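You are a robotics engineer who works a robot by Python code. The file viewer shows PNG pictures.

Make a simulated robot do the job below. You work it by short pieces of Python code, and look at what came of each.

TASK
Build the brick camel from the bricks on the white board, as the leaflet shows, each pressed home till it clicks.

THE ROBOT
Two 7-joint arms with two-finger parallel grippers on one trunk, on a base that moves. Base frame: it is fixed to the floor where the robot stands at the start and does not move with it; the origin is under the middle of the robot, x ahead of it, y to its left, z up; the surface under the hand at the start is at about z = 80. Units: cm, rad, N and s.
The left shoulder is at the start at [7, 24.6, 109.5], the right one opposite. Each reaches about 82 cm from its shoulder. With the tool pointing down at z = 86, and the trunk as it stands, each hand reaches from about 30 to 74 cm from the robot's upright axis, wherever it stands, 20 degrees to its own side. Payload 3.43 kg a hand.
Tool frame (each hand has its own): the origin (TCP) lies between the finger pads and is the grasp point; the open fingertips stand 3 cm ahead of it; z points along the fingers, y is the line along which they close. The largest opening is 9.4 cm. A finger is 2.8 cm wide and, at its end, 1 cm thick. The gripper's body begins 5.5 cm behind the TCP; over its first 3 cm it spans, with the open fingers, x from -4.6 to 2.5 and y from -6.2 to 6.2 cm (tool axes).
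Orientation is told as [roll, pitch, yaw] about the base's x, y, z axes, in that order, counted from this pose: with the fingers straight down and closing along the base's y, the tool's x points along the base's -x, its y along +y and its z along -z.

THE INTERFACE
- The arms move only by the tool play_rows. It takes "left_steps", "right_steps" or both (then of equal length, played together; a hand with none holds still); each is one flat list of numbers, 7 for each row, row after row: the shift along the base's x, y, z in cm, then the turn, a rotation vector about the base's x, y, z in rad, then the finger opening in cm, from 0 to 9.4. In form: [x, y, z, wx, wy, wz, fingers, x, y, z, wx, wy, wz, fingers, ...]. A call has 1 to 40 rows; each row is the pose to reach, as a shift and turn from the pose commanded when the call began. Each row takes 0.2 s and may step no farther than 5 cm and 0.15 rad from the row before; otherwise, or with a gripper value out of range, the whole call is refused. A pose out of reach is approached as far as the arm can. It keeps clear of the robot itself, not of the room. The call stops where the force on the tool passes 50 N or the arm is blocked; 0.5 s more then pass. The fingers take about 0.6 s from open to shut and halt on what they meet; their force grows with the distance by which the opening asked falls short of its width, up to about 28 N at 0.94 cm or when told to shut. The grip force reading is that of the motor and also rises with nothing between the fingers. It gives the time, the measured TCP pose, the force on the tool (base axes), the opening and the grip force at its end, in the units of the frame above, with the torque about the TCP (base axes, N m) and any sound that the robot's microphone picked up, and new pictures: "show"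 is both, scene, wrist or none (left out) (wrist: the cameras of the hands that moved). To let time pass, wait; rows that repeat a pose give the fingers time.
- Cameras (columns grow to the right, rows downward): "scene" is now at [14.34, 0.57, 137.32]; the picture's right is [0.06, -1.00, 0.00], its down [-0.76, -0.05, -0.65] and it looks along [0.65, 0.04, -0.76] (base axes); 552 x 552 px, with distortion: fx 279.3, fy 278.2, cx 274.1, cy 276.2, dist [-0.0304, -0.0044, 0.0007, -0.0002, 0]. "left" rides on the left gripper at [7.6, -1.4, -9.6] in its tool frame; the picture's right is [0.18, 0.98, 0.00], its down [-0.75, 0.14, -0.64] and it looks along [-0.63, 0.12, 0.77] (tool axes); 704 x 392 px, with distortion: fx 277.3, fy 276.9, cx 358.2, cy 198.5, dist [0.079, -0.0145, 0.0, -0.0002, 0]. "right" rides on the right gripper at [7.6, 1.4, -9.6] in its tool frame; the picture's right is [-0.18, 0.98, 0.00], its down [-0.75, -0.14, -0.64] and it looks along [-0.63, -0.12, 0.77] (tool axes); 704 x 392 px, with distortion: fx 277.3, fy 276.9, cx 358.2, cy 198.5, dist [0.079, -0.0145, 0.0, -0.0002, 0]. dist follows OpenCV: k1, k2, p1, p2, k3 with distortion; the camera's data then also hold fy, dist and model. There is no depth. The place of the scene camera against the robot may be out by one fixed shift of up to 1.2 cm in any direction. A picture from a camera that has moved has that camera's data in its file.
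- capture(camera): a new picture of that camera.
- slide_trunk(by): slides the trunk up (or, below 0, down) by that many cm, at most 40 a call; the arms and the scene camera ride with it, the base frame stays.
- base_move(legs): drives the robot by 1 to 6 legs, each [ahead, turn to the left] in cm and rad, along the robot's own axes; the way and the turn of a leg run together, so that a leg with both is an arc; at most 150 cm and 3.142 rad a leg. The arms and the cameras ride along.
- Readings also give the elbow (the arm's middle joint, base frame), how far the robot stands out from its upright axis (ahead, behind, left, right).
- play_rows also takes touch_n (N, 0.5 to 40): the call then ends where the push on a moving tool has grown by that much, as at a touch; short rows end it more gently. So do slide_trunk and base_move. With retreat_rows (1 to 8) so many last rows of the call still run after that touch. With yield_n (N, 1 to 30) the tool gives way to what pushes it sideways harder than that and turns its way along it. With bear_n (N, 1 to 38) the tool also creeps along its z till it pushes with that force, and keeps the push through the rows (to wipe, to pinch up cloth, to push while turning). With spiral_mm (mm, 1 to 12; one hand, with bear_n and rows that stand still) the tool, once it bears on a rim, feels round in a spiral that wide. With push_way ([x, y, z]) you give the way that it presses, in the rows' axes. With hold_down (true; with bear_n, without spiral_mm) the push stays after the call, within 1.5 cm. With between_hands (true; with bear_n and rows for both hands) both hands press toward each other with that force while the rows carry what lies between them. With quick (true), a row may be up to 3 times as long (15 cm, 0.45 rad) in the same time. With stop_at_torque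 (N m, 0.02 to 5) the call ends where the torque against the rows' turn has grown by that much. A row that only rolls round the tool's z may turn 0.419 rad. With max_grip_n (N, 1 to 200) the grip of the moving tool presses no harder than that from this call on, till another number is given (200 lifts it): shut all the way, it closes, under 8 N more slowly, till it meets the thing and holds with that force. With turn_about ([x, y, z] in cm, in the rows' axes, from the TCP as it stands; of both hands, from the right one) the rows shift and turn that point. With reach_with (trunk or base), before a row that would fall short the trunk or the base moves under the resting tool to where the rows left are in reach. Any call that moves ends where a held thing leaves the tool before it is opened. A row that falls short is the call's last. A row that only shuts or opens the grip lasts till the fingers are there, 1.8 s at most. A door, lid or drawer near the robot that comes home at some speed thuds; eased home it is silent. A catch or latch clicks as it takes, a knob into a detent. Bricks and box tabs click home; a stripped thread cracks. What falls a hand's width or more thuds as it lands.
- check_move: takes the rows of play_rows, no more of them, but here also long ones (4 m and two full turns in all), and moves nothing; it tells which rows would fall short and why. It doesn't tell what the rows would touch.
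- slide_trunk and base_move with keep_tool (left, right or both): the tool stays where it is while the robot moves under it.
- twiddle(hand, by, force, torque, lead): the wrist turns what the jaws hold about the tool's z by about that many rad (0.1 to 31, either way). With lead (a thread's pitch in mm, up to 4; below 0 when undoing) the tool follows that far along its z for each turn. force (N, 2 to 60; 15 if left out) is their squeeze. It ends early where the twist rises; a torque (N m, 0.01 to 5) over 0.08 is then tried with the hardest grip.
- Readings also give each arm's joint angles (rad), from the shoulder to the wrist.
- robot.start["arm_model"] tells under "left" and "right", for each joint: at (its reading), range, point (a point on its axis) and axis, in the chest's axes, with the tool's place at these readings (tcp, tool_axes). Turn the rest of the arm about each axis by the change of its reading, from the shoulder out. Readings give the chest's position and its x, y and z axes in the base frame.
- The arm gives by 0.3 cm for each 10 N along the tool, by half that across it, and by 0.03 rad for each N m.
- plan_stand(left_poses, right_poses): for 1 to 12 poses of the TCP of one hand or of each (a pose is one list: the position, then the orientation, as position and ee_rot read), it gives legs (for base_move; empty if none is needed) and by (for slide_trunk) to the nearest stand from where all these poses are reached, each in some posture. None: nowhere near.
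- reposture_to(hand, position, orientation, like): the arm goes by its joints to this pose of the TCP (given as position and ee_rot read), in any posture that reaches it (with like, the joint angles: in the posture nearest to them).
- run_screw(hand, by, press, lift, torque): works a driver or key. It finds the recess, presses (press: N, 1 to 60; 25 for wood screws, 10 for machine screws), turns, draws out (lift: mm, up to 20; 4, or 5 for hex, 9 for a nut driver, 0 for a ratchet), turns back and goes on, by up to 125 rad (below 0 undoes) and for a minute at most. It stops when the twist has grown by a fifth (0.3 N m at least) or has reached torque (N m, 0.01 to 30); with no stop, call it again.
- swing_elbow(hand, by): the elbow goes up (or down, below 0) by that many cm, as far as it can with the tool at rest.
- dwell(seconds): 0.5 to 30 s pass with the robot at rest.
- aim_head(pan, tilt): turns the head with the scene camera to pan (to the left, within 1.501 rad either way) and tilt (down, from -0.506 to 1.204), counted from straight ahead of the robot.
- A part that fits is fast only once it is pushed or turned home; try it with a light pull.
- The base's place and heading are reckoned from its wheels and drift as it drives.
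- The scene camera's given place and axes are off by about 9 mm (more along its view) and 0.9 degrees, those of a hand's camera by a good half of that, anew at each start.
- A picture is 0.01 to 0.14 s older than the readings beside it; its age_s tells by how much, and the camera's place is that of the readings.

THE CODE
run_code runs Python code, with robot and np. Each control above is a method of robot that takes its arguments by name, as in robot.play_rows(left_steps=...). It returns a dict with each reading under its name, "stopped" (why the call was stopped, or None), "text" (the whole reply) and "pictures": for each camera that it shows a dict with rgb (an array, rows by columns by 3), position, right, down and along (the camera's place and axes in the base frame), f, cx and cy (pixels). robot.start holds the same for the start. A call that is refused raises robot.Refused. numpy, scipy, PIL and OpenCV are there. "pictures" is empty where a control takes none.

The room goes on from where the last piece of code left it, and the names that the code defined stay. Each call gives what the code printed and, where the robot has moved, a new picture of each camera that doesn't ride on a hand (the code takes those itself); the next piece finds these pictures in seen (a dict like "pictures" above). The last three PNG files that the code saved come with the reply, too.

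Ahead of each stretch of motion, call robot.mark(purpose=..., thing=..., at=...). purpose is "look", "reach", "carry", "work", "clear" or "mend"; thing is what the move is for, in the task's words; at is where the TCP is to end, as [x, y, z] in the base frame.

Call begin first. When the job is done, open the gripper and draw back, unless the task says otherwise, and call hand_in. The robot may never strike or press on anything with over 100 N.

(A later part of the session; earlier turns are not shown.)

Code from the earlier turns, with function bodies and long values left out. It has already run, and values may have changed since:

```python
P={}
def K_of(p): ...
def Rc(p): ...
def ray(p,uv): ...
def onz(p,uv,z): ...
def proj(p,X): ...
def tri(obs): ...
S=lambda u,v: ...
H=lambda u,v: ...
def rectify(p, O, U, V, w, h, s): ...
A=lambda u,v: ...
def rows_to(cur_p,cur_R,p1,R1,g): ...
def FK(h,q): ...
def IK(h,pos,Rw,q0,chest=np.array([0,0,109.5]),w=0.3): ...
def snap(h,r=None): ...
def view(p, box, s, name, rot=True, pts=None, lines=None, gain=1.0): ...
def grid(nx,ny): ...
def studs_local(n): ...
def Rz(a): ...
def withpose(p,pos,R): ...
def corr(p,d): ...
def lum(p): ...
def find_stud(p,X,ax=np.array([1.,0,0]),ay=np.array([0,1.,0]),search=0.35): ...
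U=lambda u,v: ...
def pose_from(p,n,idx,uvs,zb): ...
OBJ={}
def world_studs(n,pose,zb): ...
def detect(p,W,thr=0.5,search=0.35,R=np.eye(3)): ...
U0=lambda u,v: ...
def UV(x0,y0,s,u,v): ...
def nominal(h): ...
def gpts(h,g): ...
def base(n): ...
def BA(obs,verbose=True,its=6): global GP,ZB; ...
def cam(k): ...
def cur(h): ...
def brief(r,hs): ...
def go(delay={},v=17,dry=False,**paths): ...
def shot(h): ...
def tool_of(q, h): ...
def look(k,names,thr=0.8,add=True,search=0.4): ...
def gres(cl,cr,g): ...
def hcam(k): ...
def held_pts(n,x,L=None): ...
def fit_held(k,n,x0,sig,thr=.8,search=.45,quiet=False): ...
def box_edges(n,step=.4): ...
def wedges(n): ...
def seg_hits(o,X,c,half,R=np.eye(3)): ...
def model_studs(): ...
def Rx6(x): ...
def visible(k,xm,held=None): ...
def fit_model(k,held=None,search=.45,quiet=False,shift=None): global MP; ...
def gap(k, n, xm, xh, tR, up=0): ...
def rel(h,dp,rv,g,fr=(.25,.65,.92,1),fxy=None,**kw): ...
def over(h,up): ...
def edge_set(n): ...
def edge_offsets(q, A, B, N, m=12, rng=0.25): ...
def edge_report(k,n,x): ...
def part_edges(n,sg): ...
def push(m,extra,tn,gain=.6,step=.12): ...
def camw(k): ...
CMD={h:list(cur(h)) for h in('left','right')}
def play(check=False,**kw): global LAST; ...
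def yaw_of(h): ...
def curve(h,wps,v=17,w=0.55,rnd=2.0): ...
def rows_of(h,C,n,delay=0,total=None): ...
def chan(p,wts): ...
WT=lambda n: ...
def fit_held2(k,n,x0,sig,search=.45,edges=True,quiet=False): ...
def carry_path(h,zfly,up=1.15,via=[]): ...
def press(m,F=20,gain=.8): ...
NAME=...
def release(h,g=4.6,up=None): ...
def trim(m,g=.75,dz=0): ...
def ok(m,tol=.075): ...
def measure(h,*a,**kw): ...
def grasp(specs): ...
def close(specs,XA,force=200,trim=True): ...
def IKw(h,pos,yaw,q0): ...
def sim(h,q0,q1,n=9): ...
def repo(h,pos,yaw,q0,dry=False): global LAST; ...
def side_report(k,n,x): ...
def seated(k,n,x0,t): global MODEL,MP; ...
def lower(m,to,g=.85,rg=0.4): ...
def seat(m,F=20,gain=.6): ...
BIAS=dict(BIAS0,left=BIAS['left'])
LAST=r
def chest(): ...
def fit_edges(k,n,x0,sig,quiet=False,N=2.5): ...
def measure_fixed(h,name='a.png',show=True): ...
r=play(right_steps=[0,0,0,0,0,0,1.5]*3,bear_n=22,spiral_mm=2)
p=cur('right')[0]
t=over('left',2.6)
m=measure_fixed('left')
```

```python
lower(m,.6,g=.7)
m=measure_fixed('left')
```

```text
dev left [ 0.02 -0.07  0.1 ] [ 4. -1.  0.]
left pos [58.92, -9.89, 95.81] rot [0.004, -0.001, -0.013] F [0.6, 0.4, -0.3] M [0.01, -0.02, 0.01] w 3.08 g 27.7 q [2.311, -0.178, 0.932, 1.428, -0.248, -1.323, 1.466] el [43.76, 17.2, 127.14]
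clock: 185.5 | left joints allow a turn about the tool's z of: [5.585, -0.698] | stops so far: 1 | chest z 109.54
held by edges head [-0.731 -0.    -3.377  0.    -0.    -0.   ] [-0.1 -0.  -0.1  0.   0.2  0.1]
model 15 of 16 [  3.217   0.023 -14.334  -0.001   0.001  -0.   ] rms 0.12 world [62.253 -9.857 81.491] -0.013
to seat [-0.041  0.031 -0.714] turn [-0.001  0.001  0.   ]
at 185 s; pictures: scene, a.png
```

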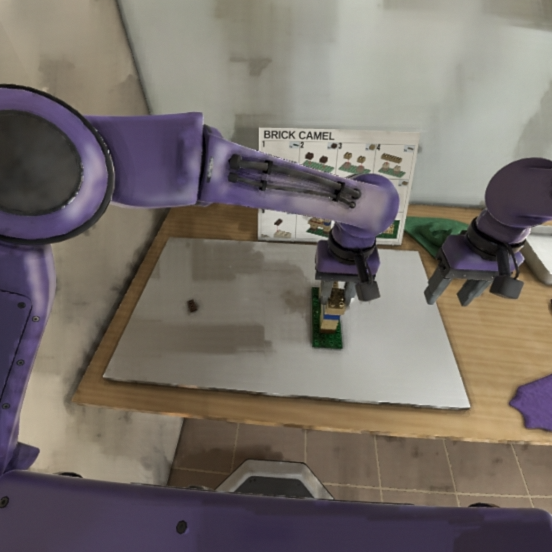

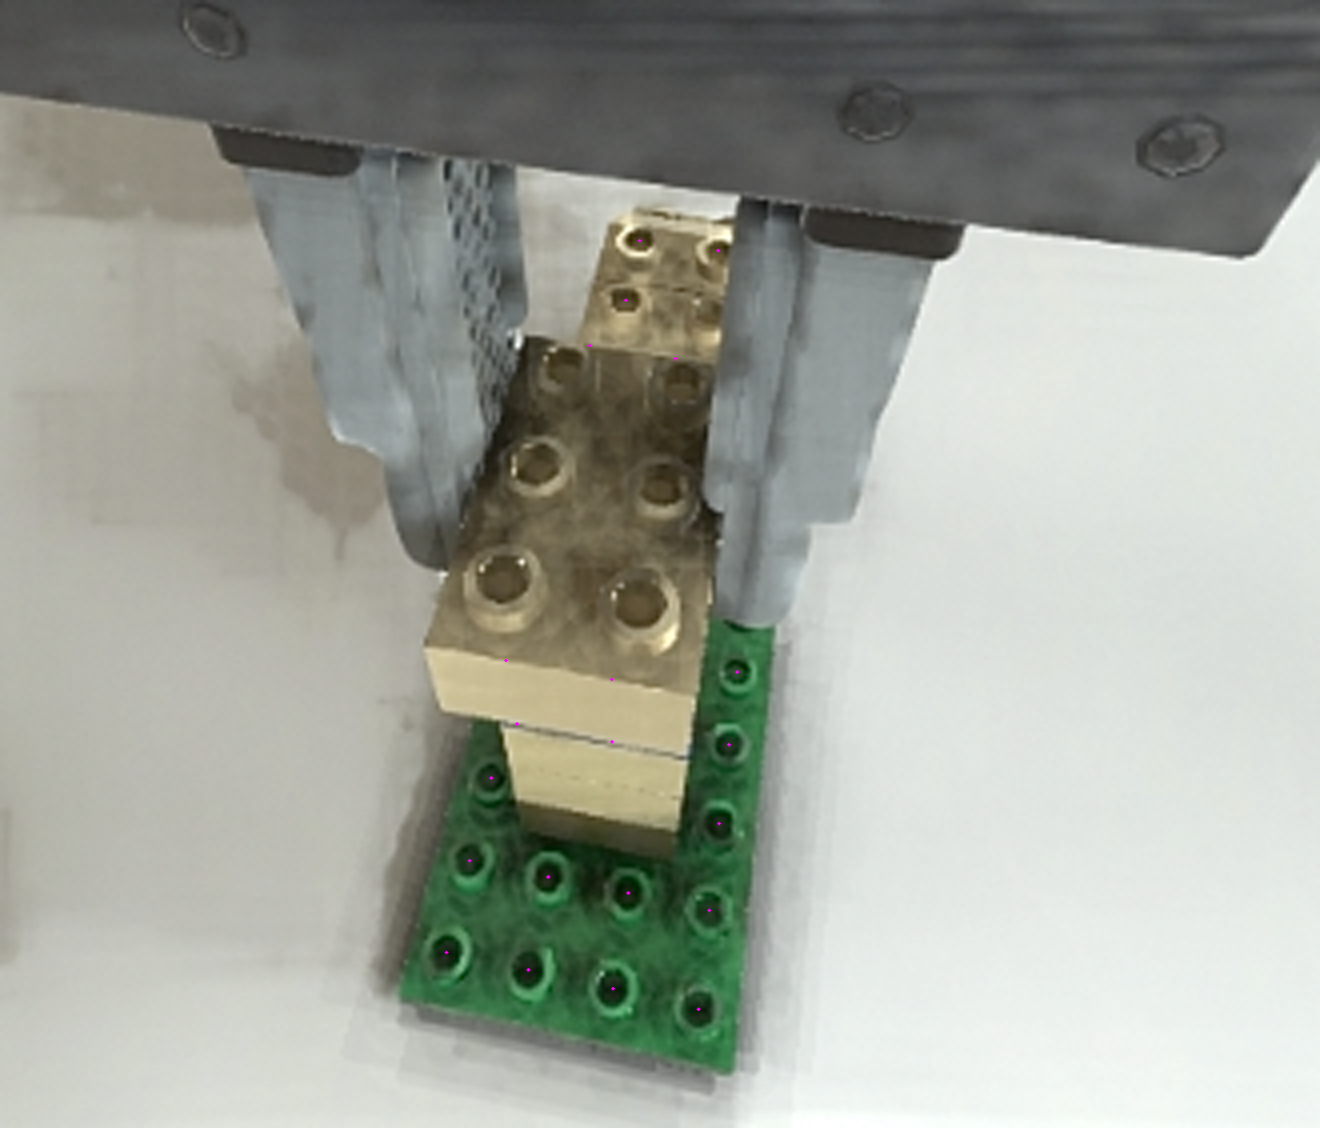

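```python
robot.mark(purpose='work',thing=NAME['head'],at=[float(a) for a in over('left',0)[:3]])
e=m['e']
r=play(left_steps=[float(a) for a in [e[0]*.5,e[1]*.6,-.17,0,0,0,1.5, e[0]*.6,e[1]*.7,-.36,0,0,0,1.5, e[0]*.6,e[1]*.7,-.52,0,0,0,1.5]])
m=measure_fixed('left')
if m['e'][2]>-.29 and ok(m,.08):
    r=press(m,F=21,gain=.3); m=measure_fixed('left')
```

```text
dev left [-0.06 -0.04  0.14] [ 1. -2.  0.]
left pos [58.82, -9.85, 95.36] rot [0.002, -0.002, -0.013] F [0.7, -0.9, 5.1] M [-0.01, -0.03, -0.02] w 3.08 g 27.8 q [2.307, -0.182, 0.927, 1.431, -0.253, -1.307, 1.463] el [43.6, 17.24, 127.12]
clock: 186.3 | left joints allow a turn about the tool's z of: [5.585, -0.524] | stops so far: 1 | chest z 109.45
held by edges head [-0.732 -0.    -3.377  0.    -0.    -0.   ] [-0.   0.1 -0.1 -0.   0.1  0. ]
model 15 of 16 [  3.222   0.035 -13.941   0.      0.002  -0.005] rms 0.17 world [62.292 -9.992 81.428] -0.018
to seat [-0.021  0.05  -0.315] turn [ 0.     0.003 -0.004]
at 186 s; pictures: scene, a.png
```

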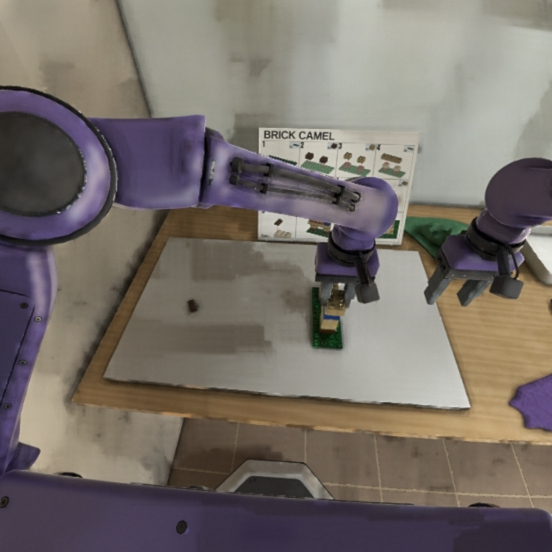

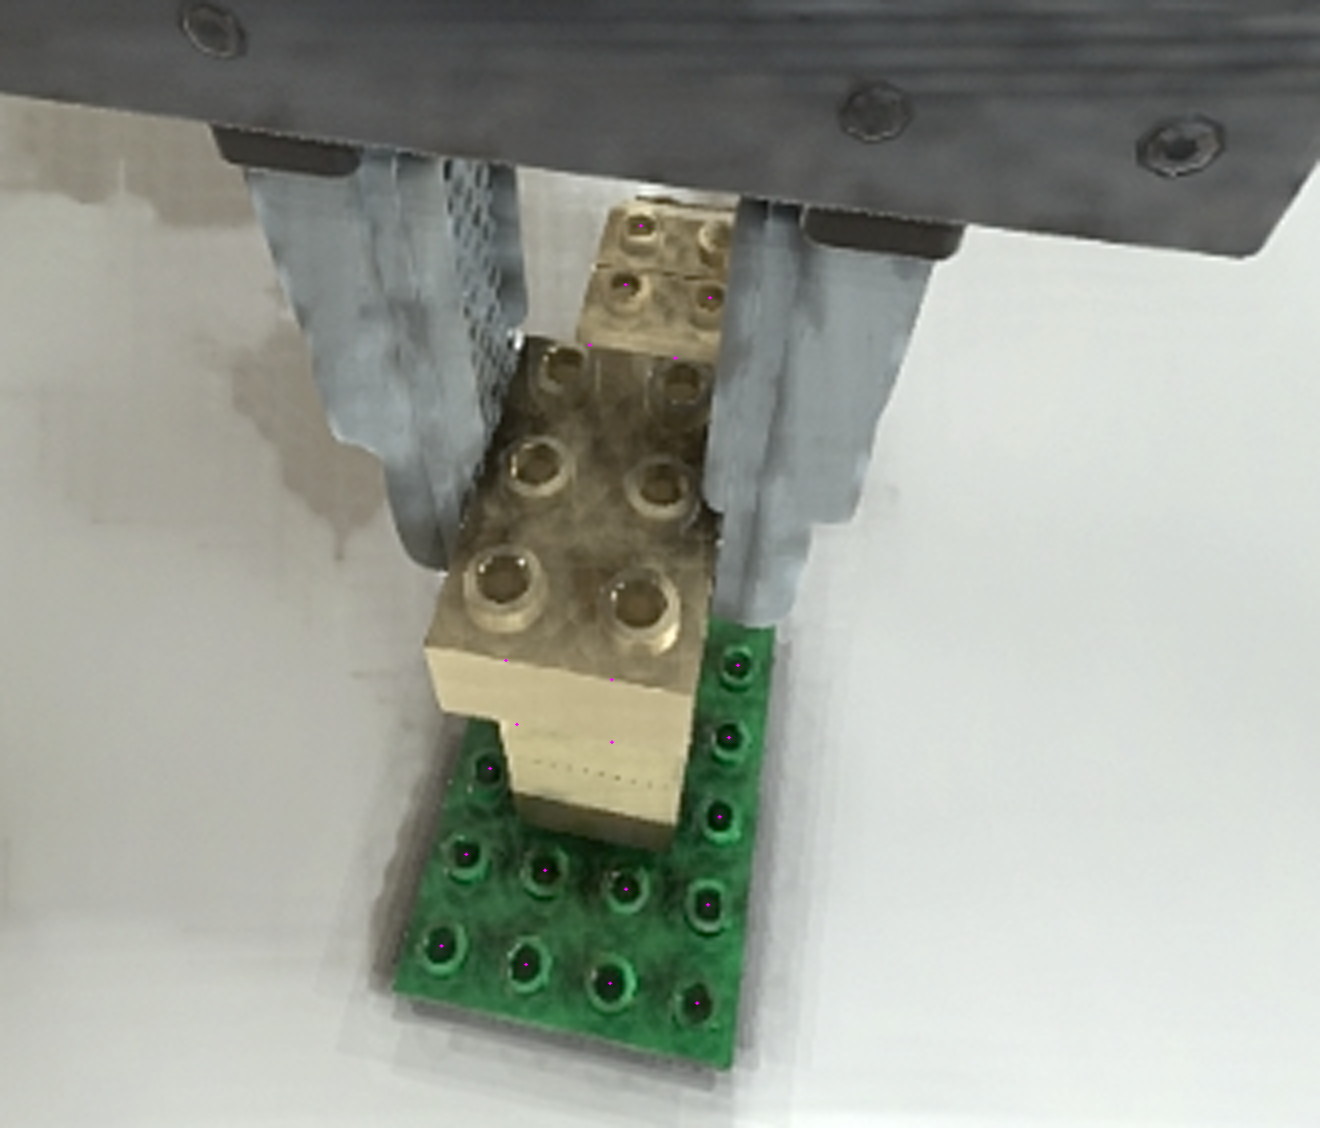

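```python
r=press(m,F=18,gain=.4); m=measure_fixed('left')
```

```text
dev left [-0.07  0.02  1.  ] [-7. -3. -0.]
left pos [58.81, -9.77, 95.09] rot [-0.006, -0.003, -0.013] F [0.3, -1.2, 21.1] M [0.06, 0.13, -0.06] w 3.08 g 28.1 q [2.3, -0.183, 0.92, 1.431, -0.258, -1.293, 1.456] el [43.6, 16.95, 126.95]
clock: 187.8 | left joints allow a turn about the tool's z of: [5.585, -0.524] | heard: click | stops so far: 1 | chest z 109.61
held by edges head [-0.734 -0.    -3.377  0.    -0.    -0.   ] [ 1.6  0.  -0.  -0.1  0.  -0. ]
model 16 of 16 [  3.209   0.058 -13.604   0.003   0.002  -0.005] rms 0.22 world [62.243 -9.915 81.504] -0.018
to seat [-0.033  0.049  0.022] turn [ 0.003  0.003 -0.005]
at 188 s; pictures: scene, a.png
```

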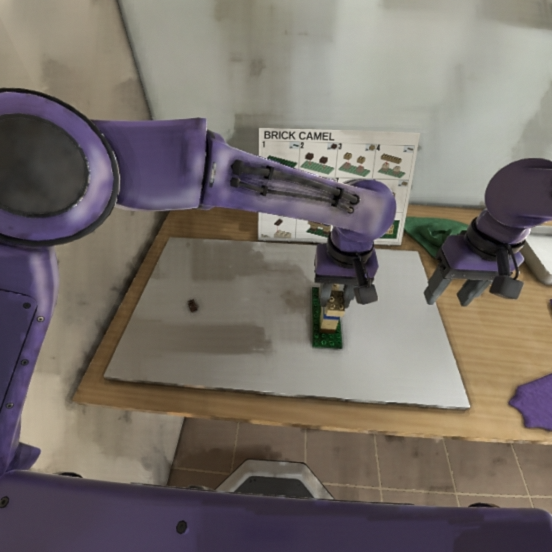

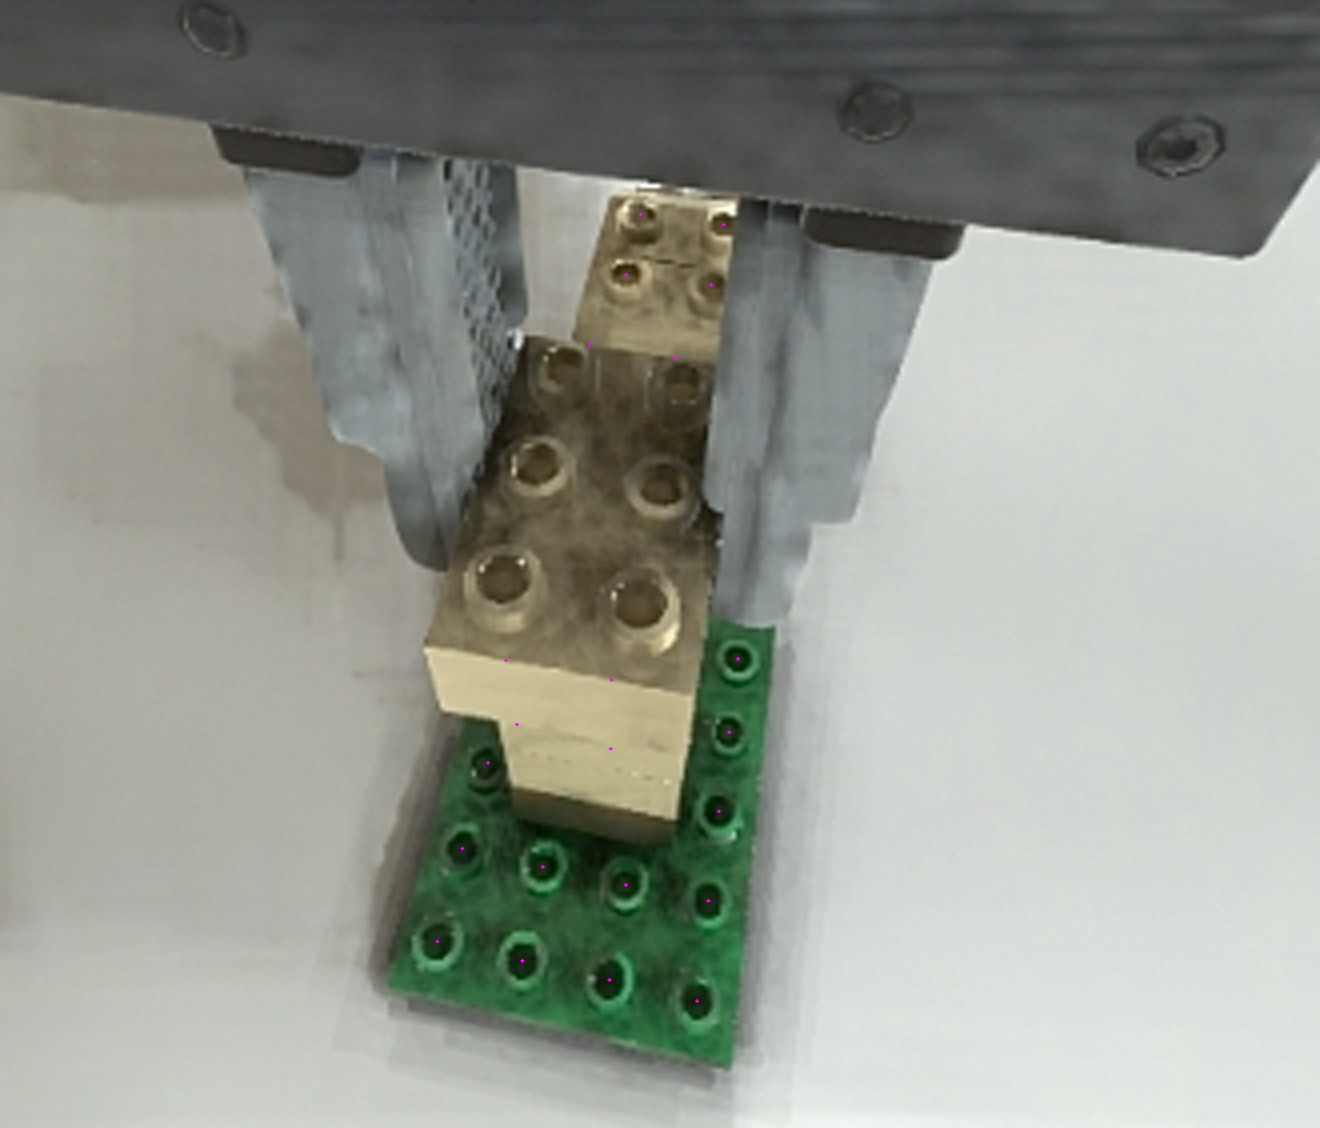

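```python
m0=m
u=cur('left')[0][2]-CMD['left'][0][2]
robot.mark(purpose='work',thing=NAME['head'],at=[float(a) for a in cur('left')[0]+[0,0,.35]])
r=play(left_steps=[float(a) for a in [0,0,u*.6,0,0,0,1.5, 0,0,u+.1,0,0,0,1.5, 0,0,u+.38,0,0,0,1.5]])
m=measure_fixed('left')
```

```text
dev left [-0.03  0.04 -0.08] [ 0.  1. -2.]
left pos [58.85, -9.75, 95.39] rot [0.001, 0.001, -0.015] F [0.4, 0.4, -1.3] M [0.03, 0.04, 0.01] w 3.08 g 27.9 q [2.314, -0.182, 0.923, 1.436, -0.244, -1.306, 1.457] el [43.35, 17.19, 127.34]
clock: 188.8 | left joints allow a turn about the tool's z of: [5.585, -0.698] | stops so far: 1 | chest z 109.48
held by edges head [-0.733 -0.    -3.377  0.    -0.    -0.   ] [ 0.   0.1 -0.1 -0.   0.  -0. ]
model 15 of 16 [  3.218   0.051 -13.586   0.002  -0.     -0.006] rms 0.13 world [61.981 -9.628 81.865] -0.02
to seat [-0.051  0.054  0.031] turn [ 0.002 -0.    -0.006]
at 189 s; pictures: scene, a.png
```

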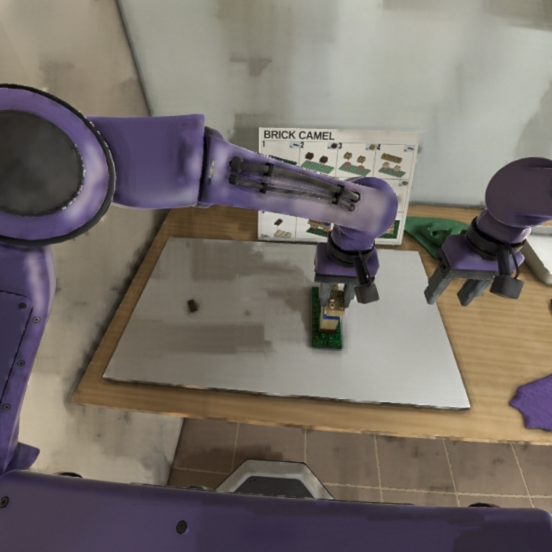

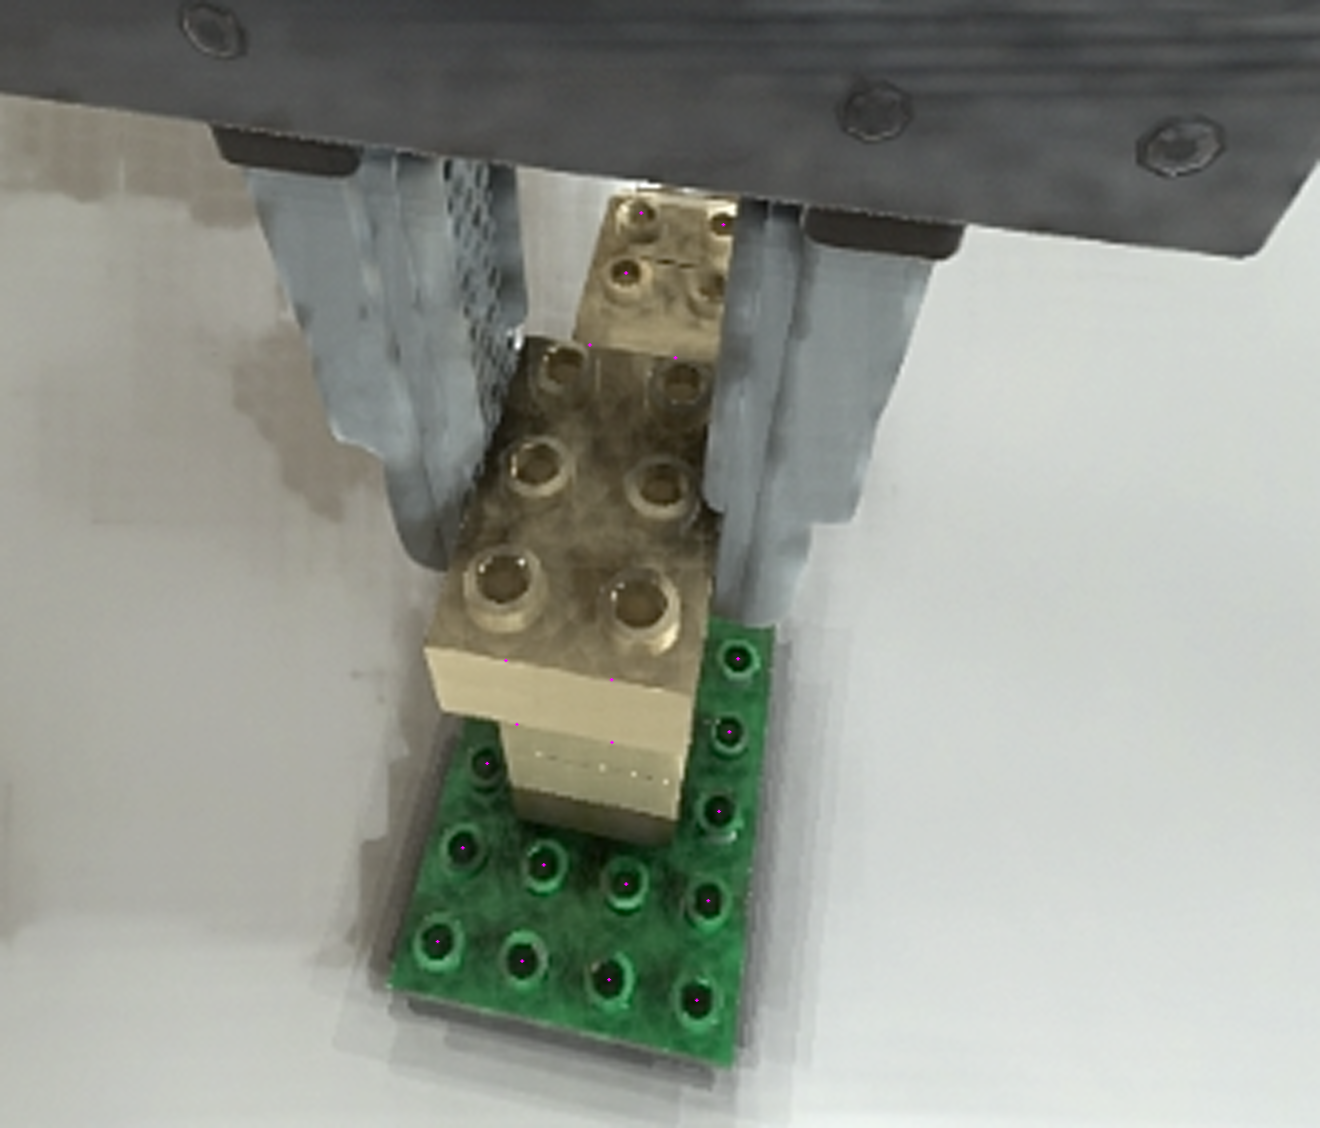

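```python
k=release('left',g=4.8,up=-.33)
view(P[k],(190,110,520,392),3,'a.png',gain=1.3)
b=OBJ['ear']; print(b)
for q0 in ([2.55,.2,.3,1.9,-.3,-.9,0.],[2.45,.25,.45,1.85,-.4,-.9,0.]):
    repo('left',[b[0],b[1],88.5],b[2],q0,dry=True)
print([ (j['range']) for j in robot.start['arm_model']['left']['joints']] if 'joints' in robot.start['arm_model']['left'] else robot.start['arm_model']['left'])
```

```text
dev left [-0.02  0.04  0.1 ] [ 0.  1. -4.]
left pos [58.85, -9.74, 95.22] rot [0.001, 0.001, -0.017] F [-0.4, -0.4, 0.4] M [-0.02, -0.02, 0.04] w 4.78 g 0.1 q [2.295, -0.171, 0.934, 1.436, -0.271, -1.311, 1.471] el [43.92, 17.52, 126.83]
clock: 189.7 | left joints allow a turn about the tool's z of: [5.585, -0.698] | stops so far: 1 | chest z 109.49
held head 5 [-0.739  0.004 -3.499 -0.001 -0.004  0.002] sd [0.022 0.035 0.004] rms 0.12 edges [-0.1  0.   0.1  0. ]
model 21 of 21 [  3.24    0.04  -13.735   0.001   0.001   0.   ] rms 0.15 world [62.143 -9.777 81.371] -0.015
seat check [-0.011  0.023  0.008]
[62.831 21.577 -1.058]
aim [ 2.48   0.331  0.308  1.88  -0.418 -0.911 -0.265] 0.0 [ 40.415  33.264 129.603]
   [58.6 -9.7 95.1] [-0. -0. -1.] elbow [ 43.5  17.4 126.8]
   [60.8 -5.8 94.5] [ 0.02  0.01 -1.  ] elbow [ 43.5  19.4 127.5]
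   [62.6 -1.7 93.9] [ 0.03  0.02 -1.  ] elbow [ 43.4  21.3 128.1]
   [63.8  2.5 93.2] [ 0.04  0.03 -1.  ] elbow [ 43.2  23.3 128.6]
   [64.6  6.6 92.5] [ 0.04  0.04 -1.  ] elbow [ 42.8  25.3 129. ]
   [64.9 10.7 91.7] [ 0.03  0.04 -1.  ] elbow [ 42.4  27.3 129.3]
   [64.7 14.6 90.7] [ 0.03  0.03 -1.  ] elbow [ 41.8  29.3 129.5]
   [64.  18.2 89.7] [ 0.01  0.02 -1.  ] elbow [ 41.2  31.3 129.6]
   [62.8 21.6 88.5] [-0.  0. -1.] elbow [ 40.4  33.3 129.6]
aim [ 2.458  0.392  0.355  1.88  -0.497 -0.954 -0.192] 0.0 [ 40.489  34.81  128.791]
   [58.6 -9.7 95.1] [-0. -0. -1.] elbow [ 43.5  17.4 126.8]
   [60.9 -5.7 94.7] [ 0.02  0.01 -1.  ] elbow [ 43.6  19.6 127.5]
   [62.8 -1.5 94.2] [ 0.04  0.02 -1.  ] elbow [ 43.5  21.7 128. ]
   [64.1  2.7 93.6] [ 0.04  0.03 -1.  ] elbow [ 43.3  23.9 128.4]
   [64.9  6.9 92.8] [ 0.05  0.04 -1.  ] elbow [ 43.   26.1 128.8]
   [65.1 10.9 92. ] [ 0.04  0.04 -1.  ] elbow [ 42.5  28.3 129. ]
   [64.8 14.8 91. ] [ 0.03  0.03 -1.  ] elbow [ 42.   30.5 129. ]
   [64.1 18.4 89.8] [ 0.02  0.02 -1.  ] elbow [ 41.3  32.7 129. ]
   [62.8 21.6 88.5] [-0.  0. -1.] elbow [ 40.5  34.8 128.8]
{'at': [2.85484, 0.0665, 0.08988, 1.7366, 0.27471, -1.32837, 0.48346], 'range': [[-1.15192, 2.96706], [-0.40143, 2.56563], [-2.56563, 2.56563], [0.03491, 2.51327], [-2.86234, 2.86234], [-2.86234, 2.86234], [-3.00197, 3.00197]], 'point': [[6.99, 17.71, 0.01], [6.99, 24.63, 0.01], [9.44, 25.21, 8.32], [17.99, 26.29, 26.9], [28.89, 25.38, 24.96], [49.3, 23.12, 15.18], [49.3, 23.12, 9.68]], 'axis': [[0.0, -1.0, 0.0], [-0.9592, 0.0, 0.2826], [-0.282, -0.0665, -0.9571], [0.0674, 0.9938, -0.0889], [-0.8974, 0.0994, 0.43], [-0.4025, -0.7666, 0.5003], [-0.0002, 0.0002, 1.0]], 'slides': [False, False, False, False, False, False, False], 'tcp': [49.3, 23.12, -3.82], 'tool_axes': [[-1.0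, -0.0001, -0.0002], [-0.0001, 1.0, -0.0002], [0.0002, -0.0002, -1.0]]}
at 190 s; pictures: scene, a.png
```

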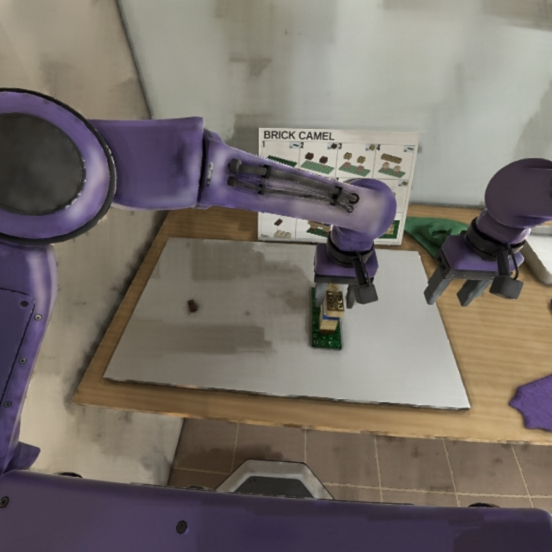

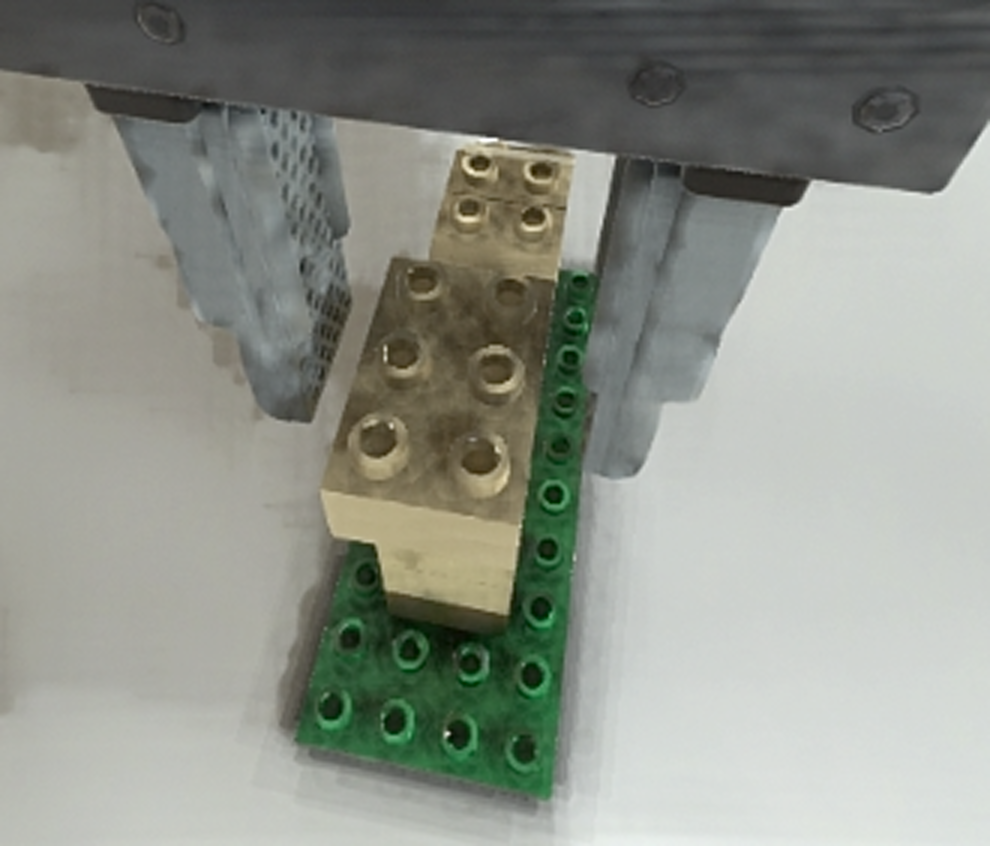

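```python
q0=[2.55,.05,.15,1.9,-.1,-.85,-.4]
q,e,el=IKw('left',[b[0],b[1],88.3],b[2],q0); print(q,el); assert el[1]<33 and e<.01
robot.mark(purpose='clear',thing=NAME['head'],at=[58.85,-9.74,99.5])
go(left=[[58.85,-9.74,99.5,-0.017,4.8]])
robot.mark(purpose='reach',thing=NAME['ear'],at=[float(b[0]),float(b[1]),88.3])
repo('left',[b[0],b[1],88.3],b[2],q0)
ke=shot('left'); pts=look(ke,['ear'],add=False)
view(P[ke],(130,60,600,392),3,'a.png',pts=pts,gain=1.2)
view(P[ke],(0,0,704,392),2,'b.png',gain=1.2)
```

```text
[ 2.523  0.143  0.179  1.879 -0.136 -0.808 -0.515] [ 40.244  28.302 131.222]
   dev left [ 0.1  -0.08 -0.02] [ 1.  1. -0.]
left pos [58.95, -9.82, 99.48] rot [0.001, 0.001, -0.017] F [0.3, -0.2, 0.1] M [0.01, 0.01, -0.02] w 4.78 g 0.0 q [2.358, -0.159, 0.967, 1.396, -0.183, -1.419, 1.48] el [42.81, 17.74, 128.15]
clock: 191.1 | left joints allow a turn about the tool's z of: [5.585, -0.698] | stops so far: 1 | chest z 109.49
aim [ 2.523  0.143  0.179  1.879 -0.136 -0.808 -0.515] 0.0 [ 40.244  28.302 131.222]
left pos [62.84, 21.55, 88.38] rot [-0.001, 0.0, -1.056] F [-0.4, -0.2, 0.9] M [0.0, 0.05, 0.01] w 4.78 g 0.0 q [2.529, 0.143, 0.178, 1.89, -0.136, -0.801, -0.517] el [40.5, 28.11, 131.53]
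clock: 193.7 | heard: pop, pop, pop, pop | stops so far: 1 | chest z 109.52
[54.1, 27.2, 33.9, 47.0]
ear 2 [62.836 21.576 -1.061] rms 0.01
at 194 s; pictures: scene, a.png, b.png
```

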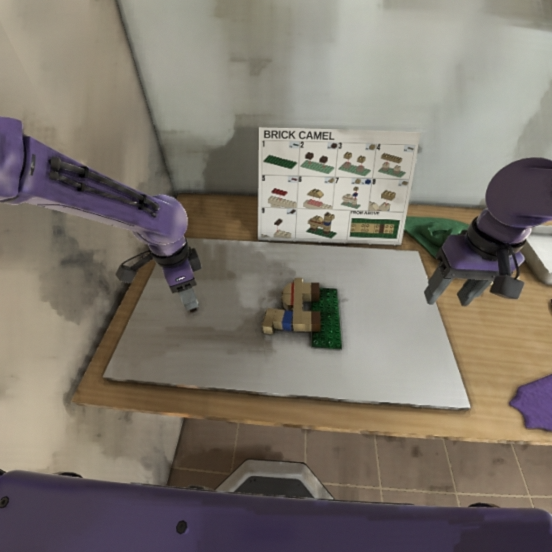

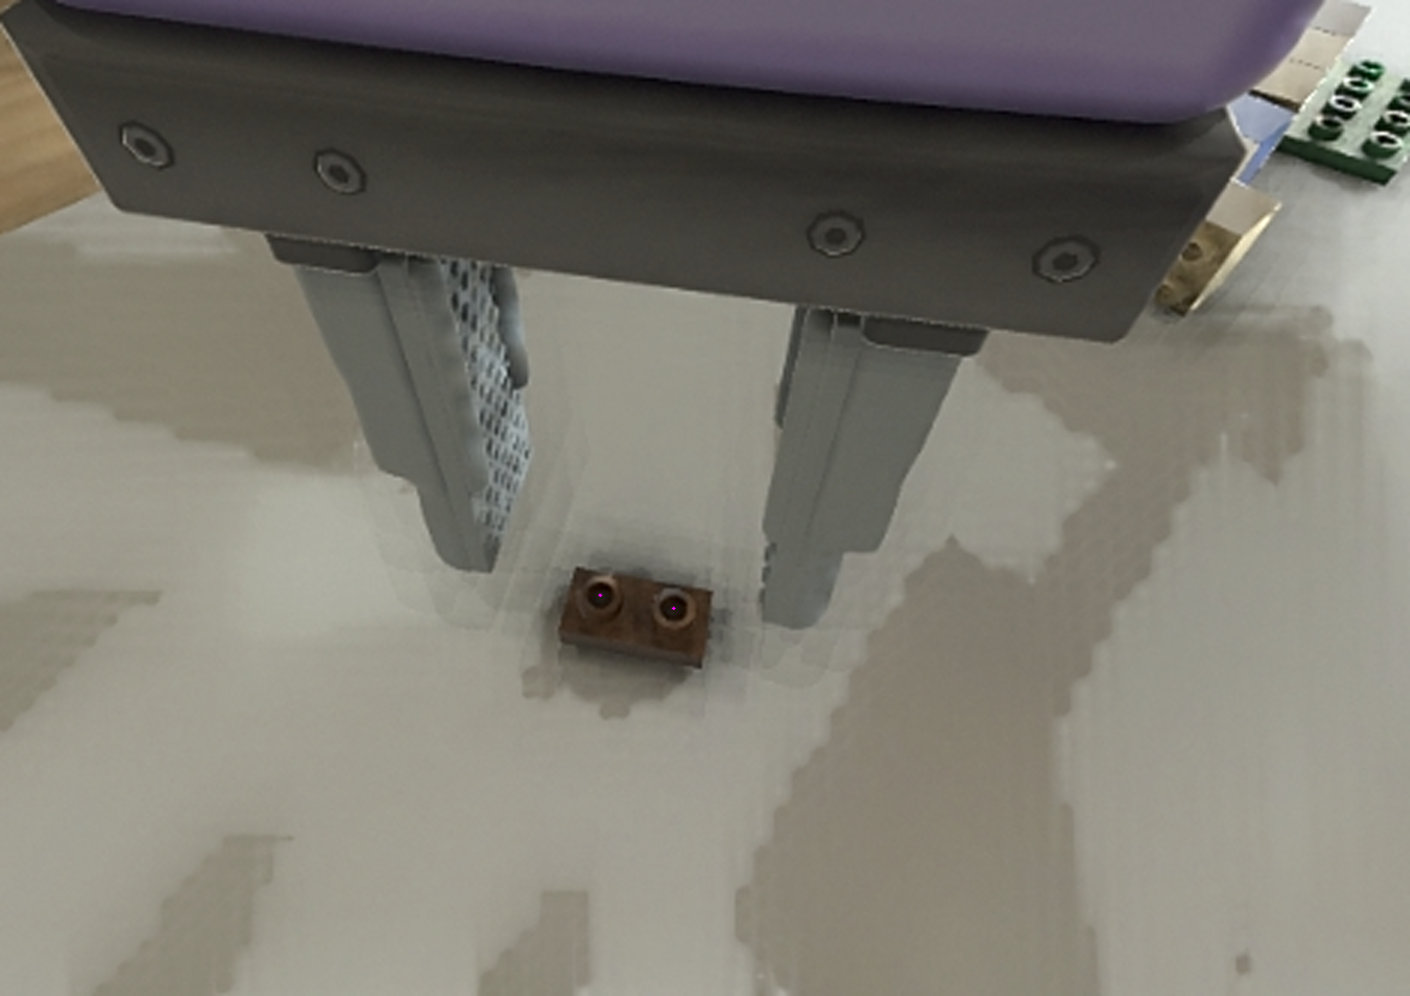

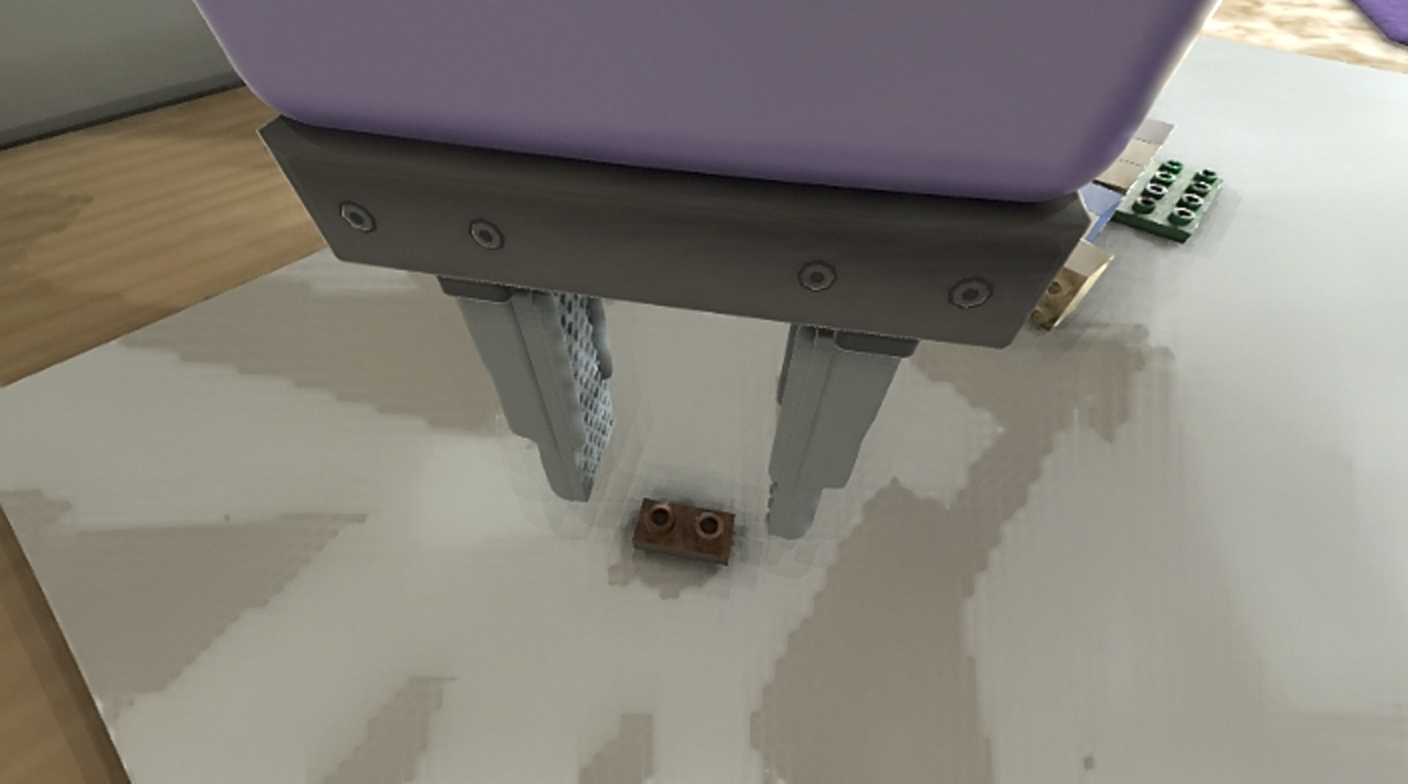

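```python
s=robot.capture(camera='scene'); sp_=s['pictures']['scene']
view(sp_,(245,255,365,365),10,'a.png',gain=1.3)
kr=shot('right'); view(P[kr],(0,0,704,392),2,'b.png',gain=1.2)
view(P[ke],(490,40,640,180),8,'c.png',gain=1.2)
print(LAST['text'])
```

```text
clock: 193.7
left_position: [62.84, 21.55, 88.38]
left_ee_rot: [-0.001, 0.0, -1.056]
left_contact_force: [-0.4, -0.2, 0.9]
left_moment: [0.0, 0.05, 0.01]
left_gripper_width: 4.78
left_gripper_force: 0.0
left_joint angles: [2.529, 0.143, 0.178, 1.89, -0.136, -0.801, -0.517]
left_elbow: [40.5, 28.11, 131.53]
right_position: [57.9, -29.31, 98.85]
right_ee_rot: [-0.001, 0.002, 0.0]
right_contact_force: [0.0, -0.2, -0.5]
right_moment: [0.0, 0.0, 0.01]
right_gripper_width: 5.0
right_gripper_force: 0.0
right_joint angles: [2.927, 0.555, 0.133, 2.053, -0.342, -1.216, 0.75]
right_elbow: [30.03, -39.57, 133.1]
trunk travel left (down, up): [-67.5, 16.5]
robot x, y, heading: [14.95, -0.14, 0.004]
stands out: [54.1, 27.2, 33.9, 47.0]
chest position: [14.81, -0.04, 109.52]
chest axes: [[1.0, 0.0039, -0.0002], [-0.0039, 1.0, 0.0004], [0.0002, -0.0004, 1.0]]
head pan, tilt: [0.063, 0.866]
heard: pop, pop, pop, pop
stops so far: 1
at 194 s; pictures: a.png, b.png, c.png
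```

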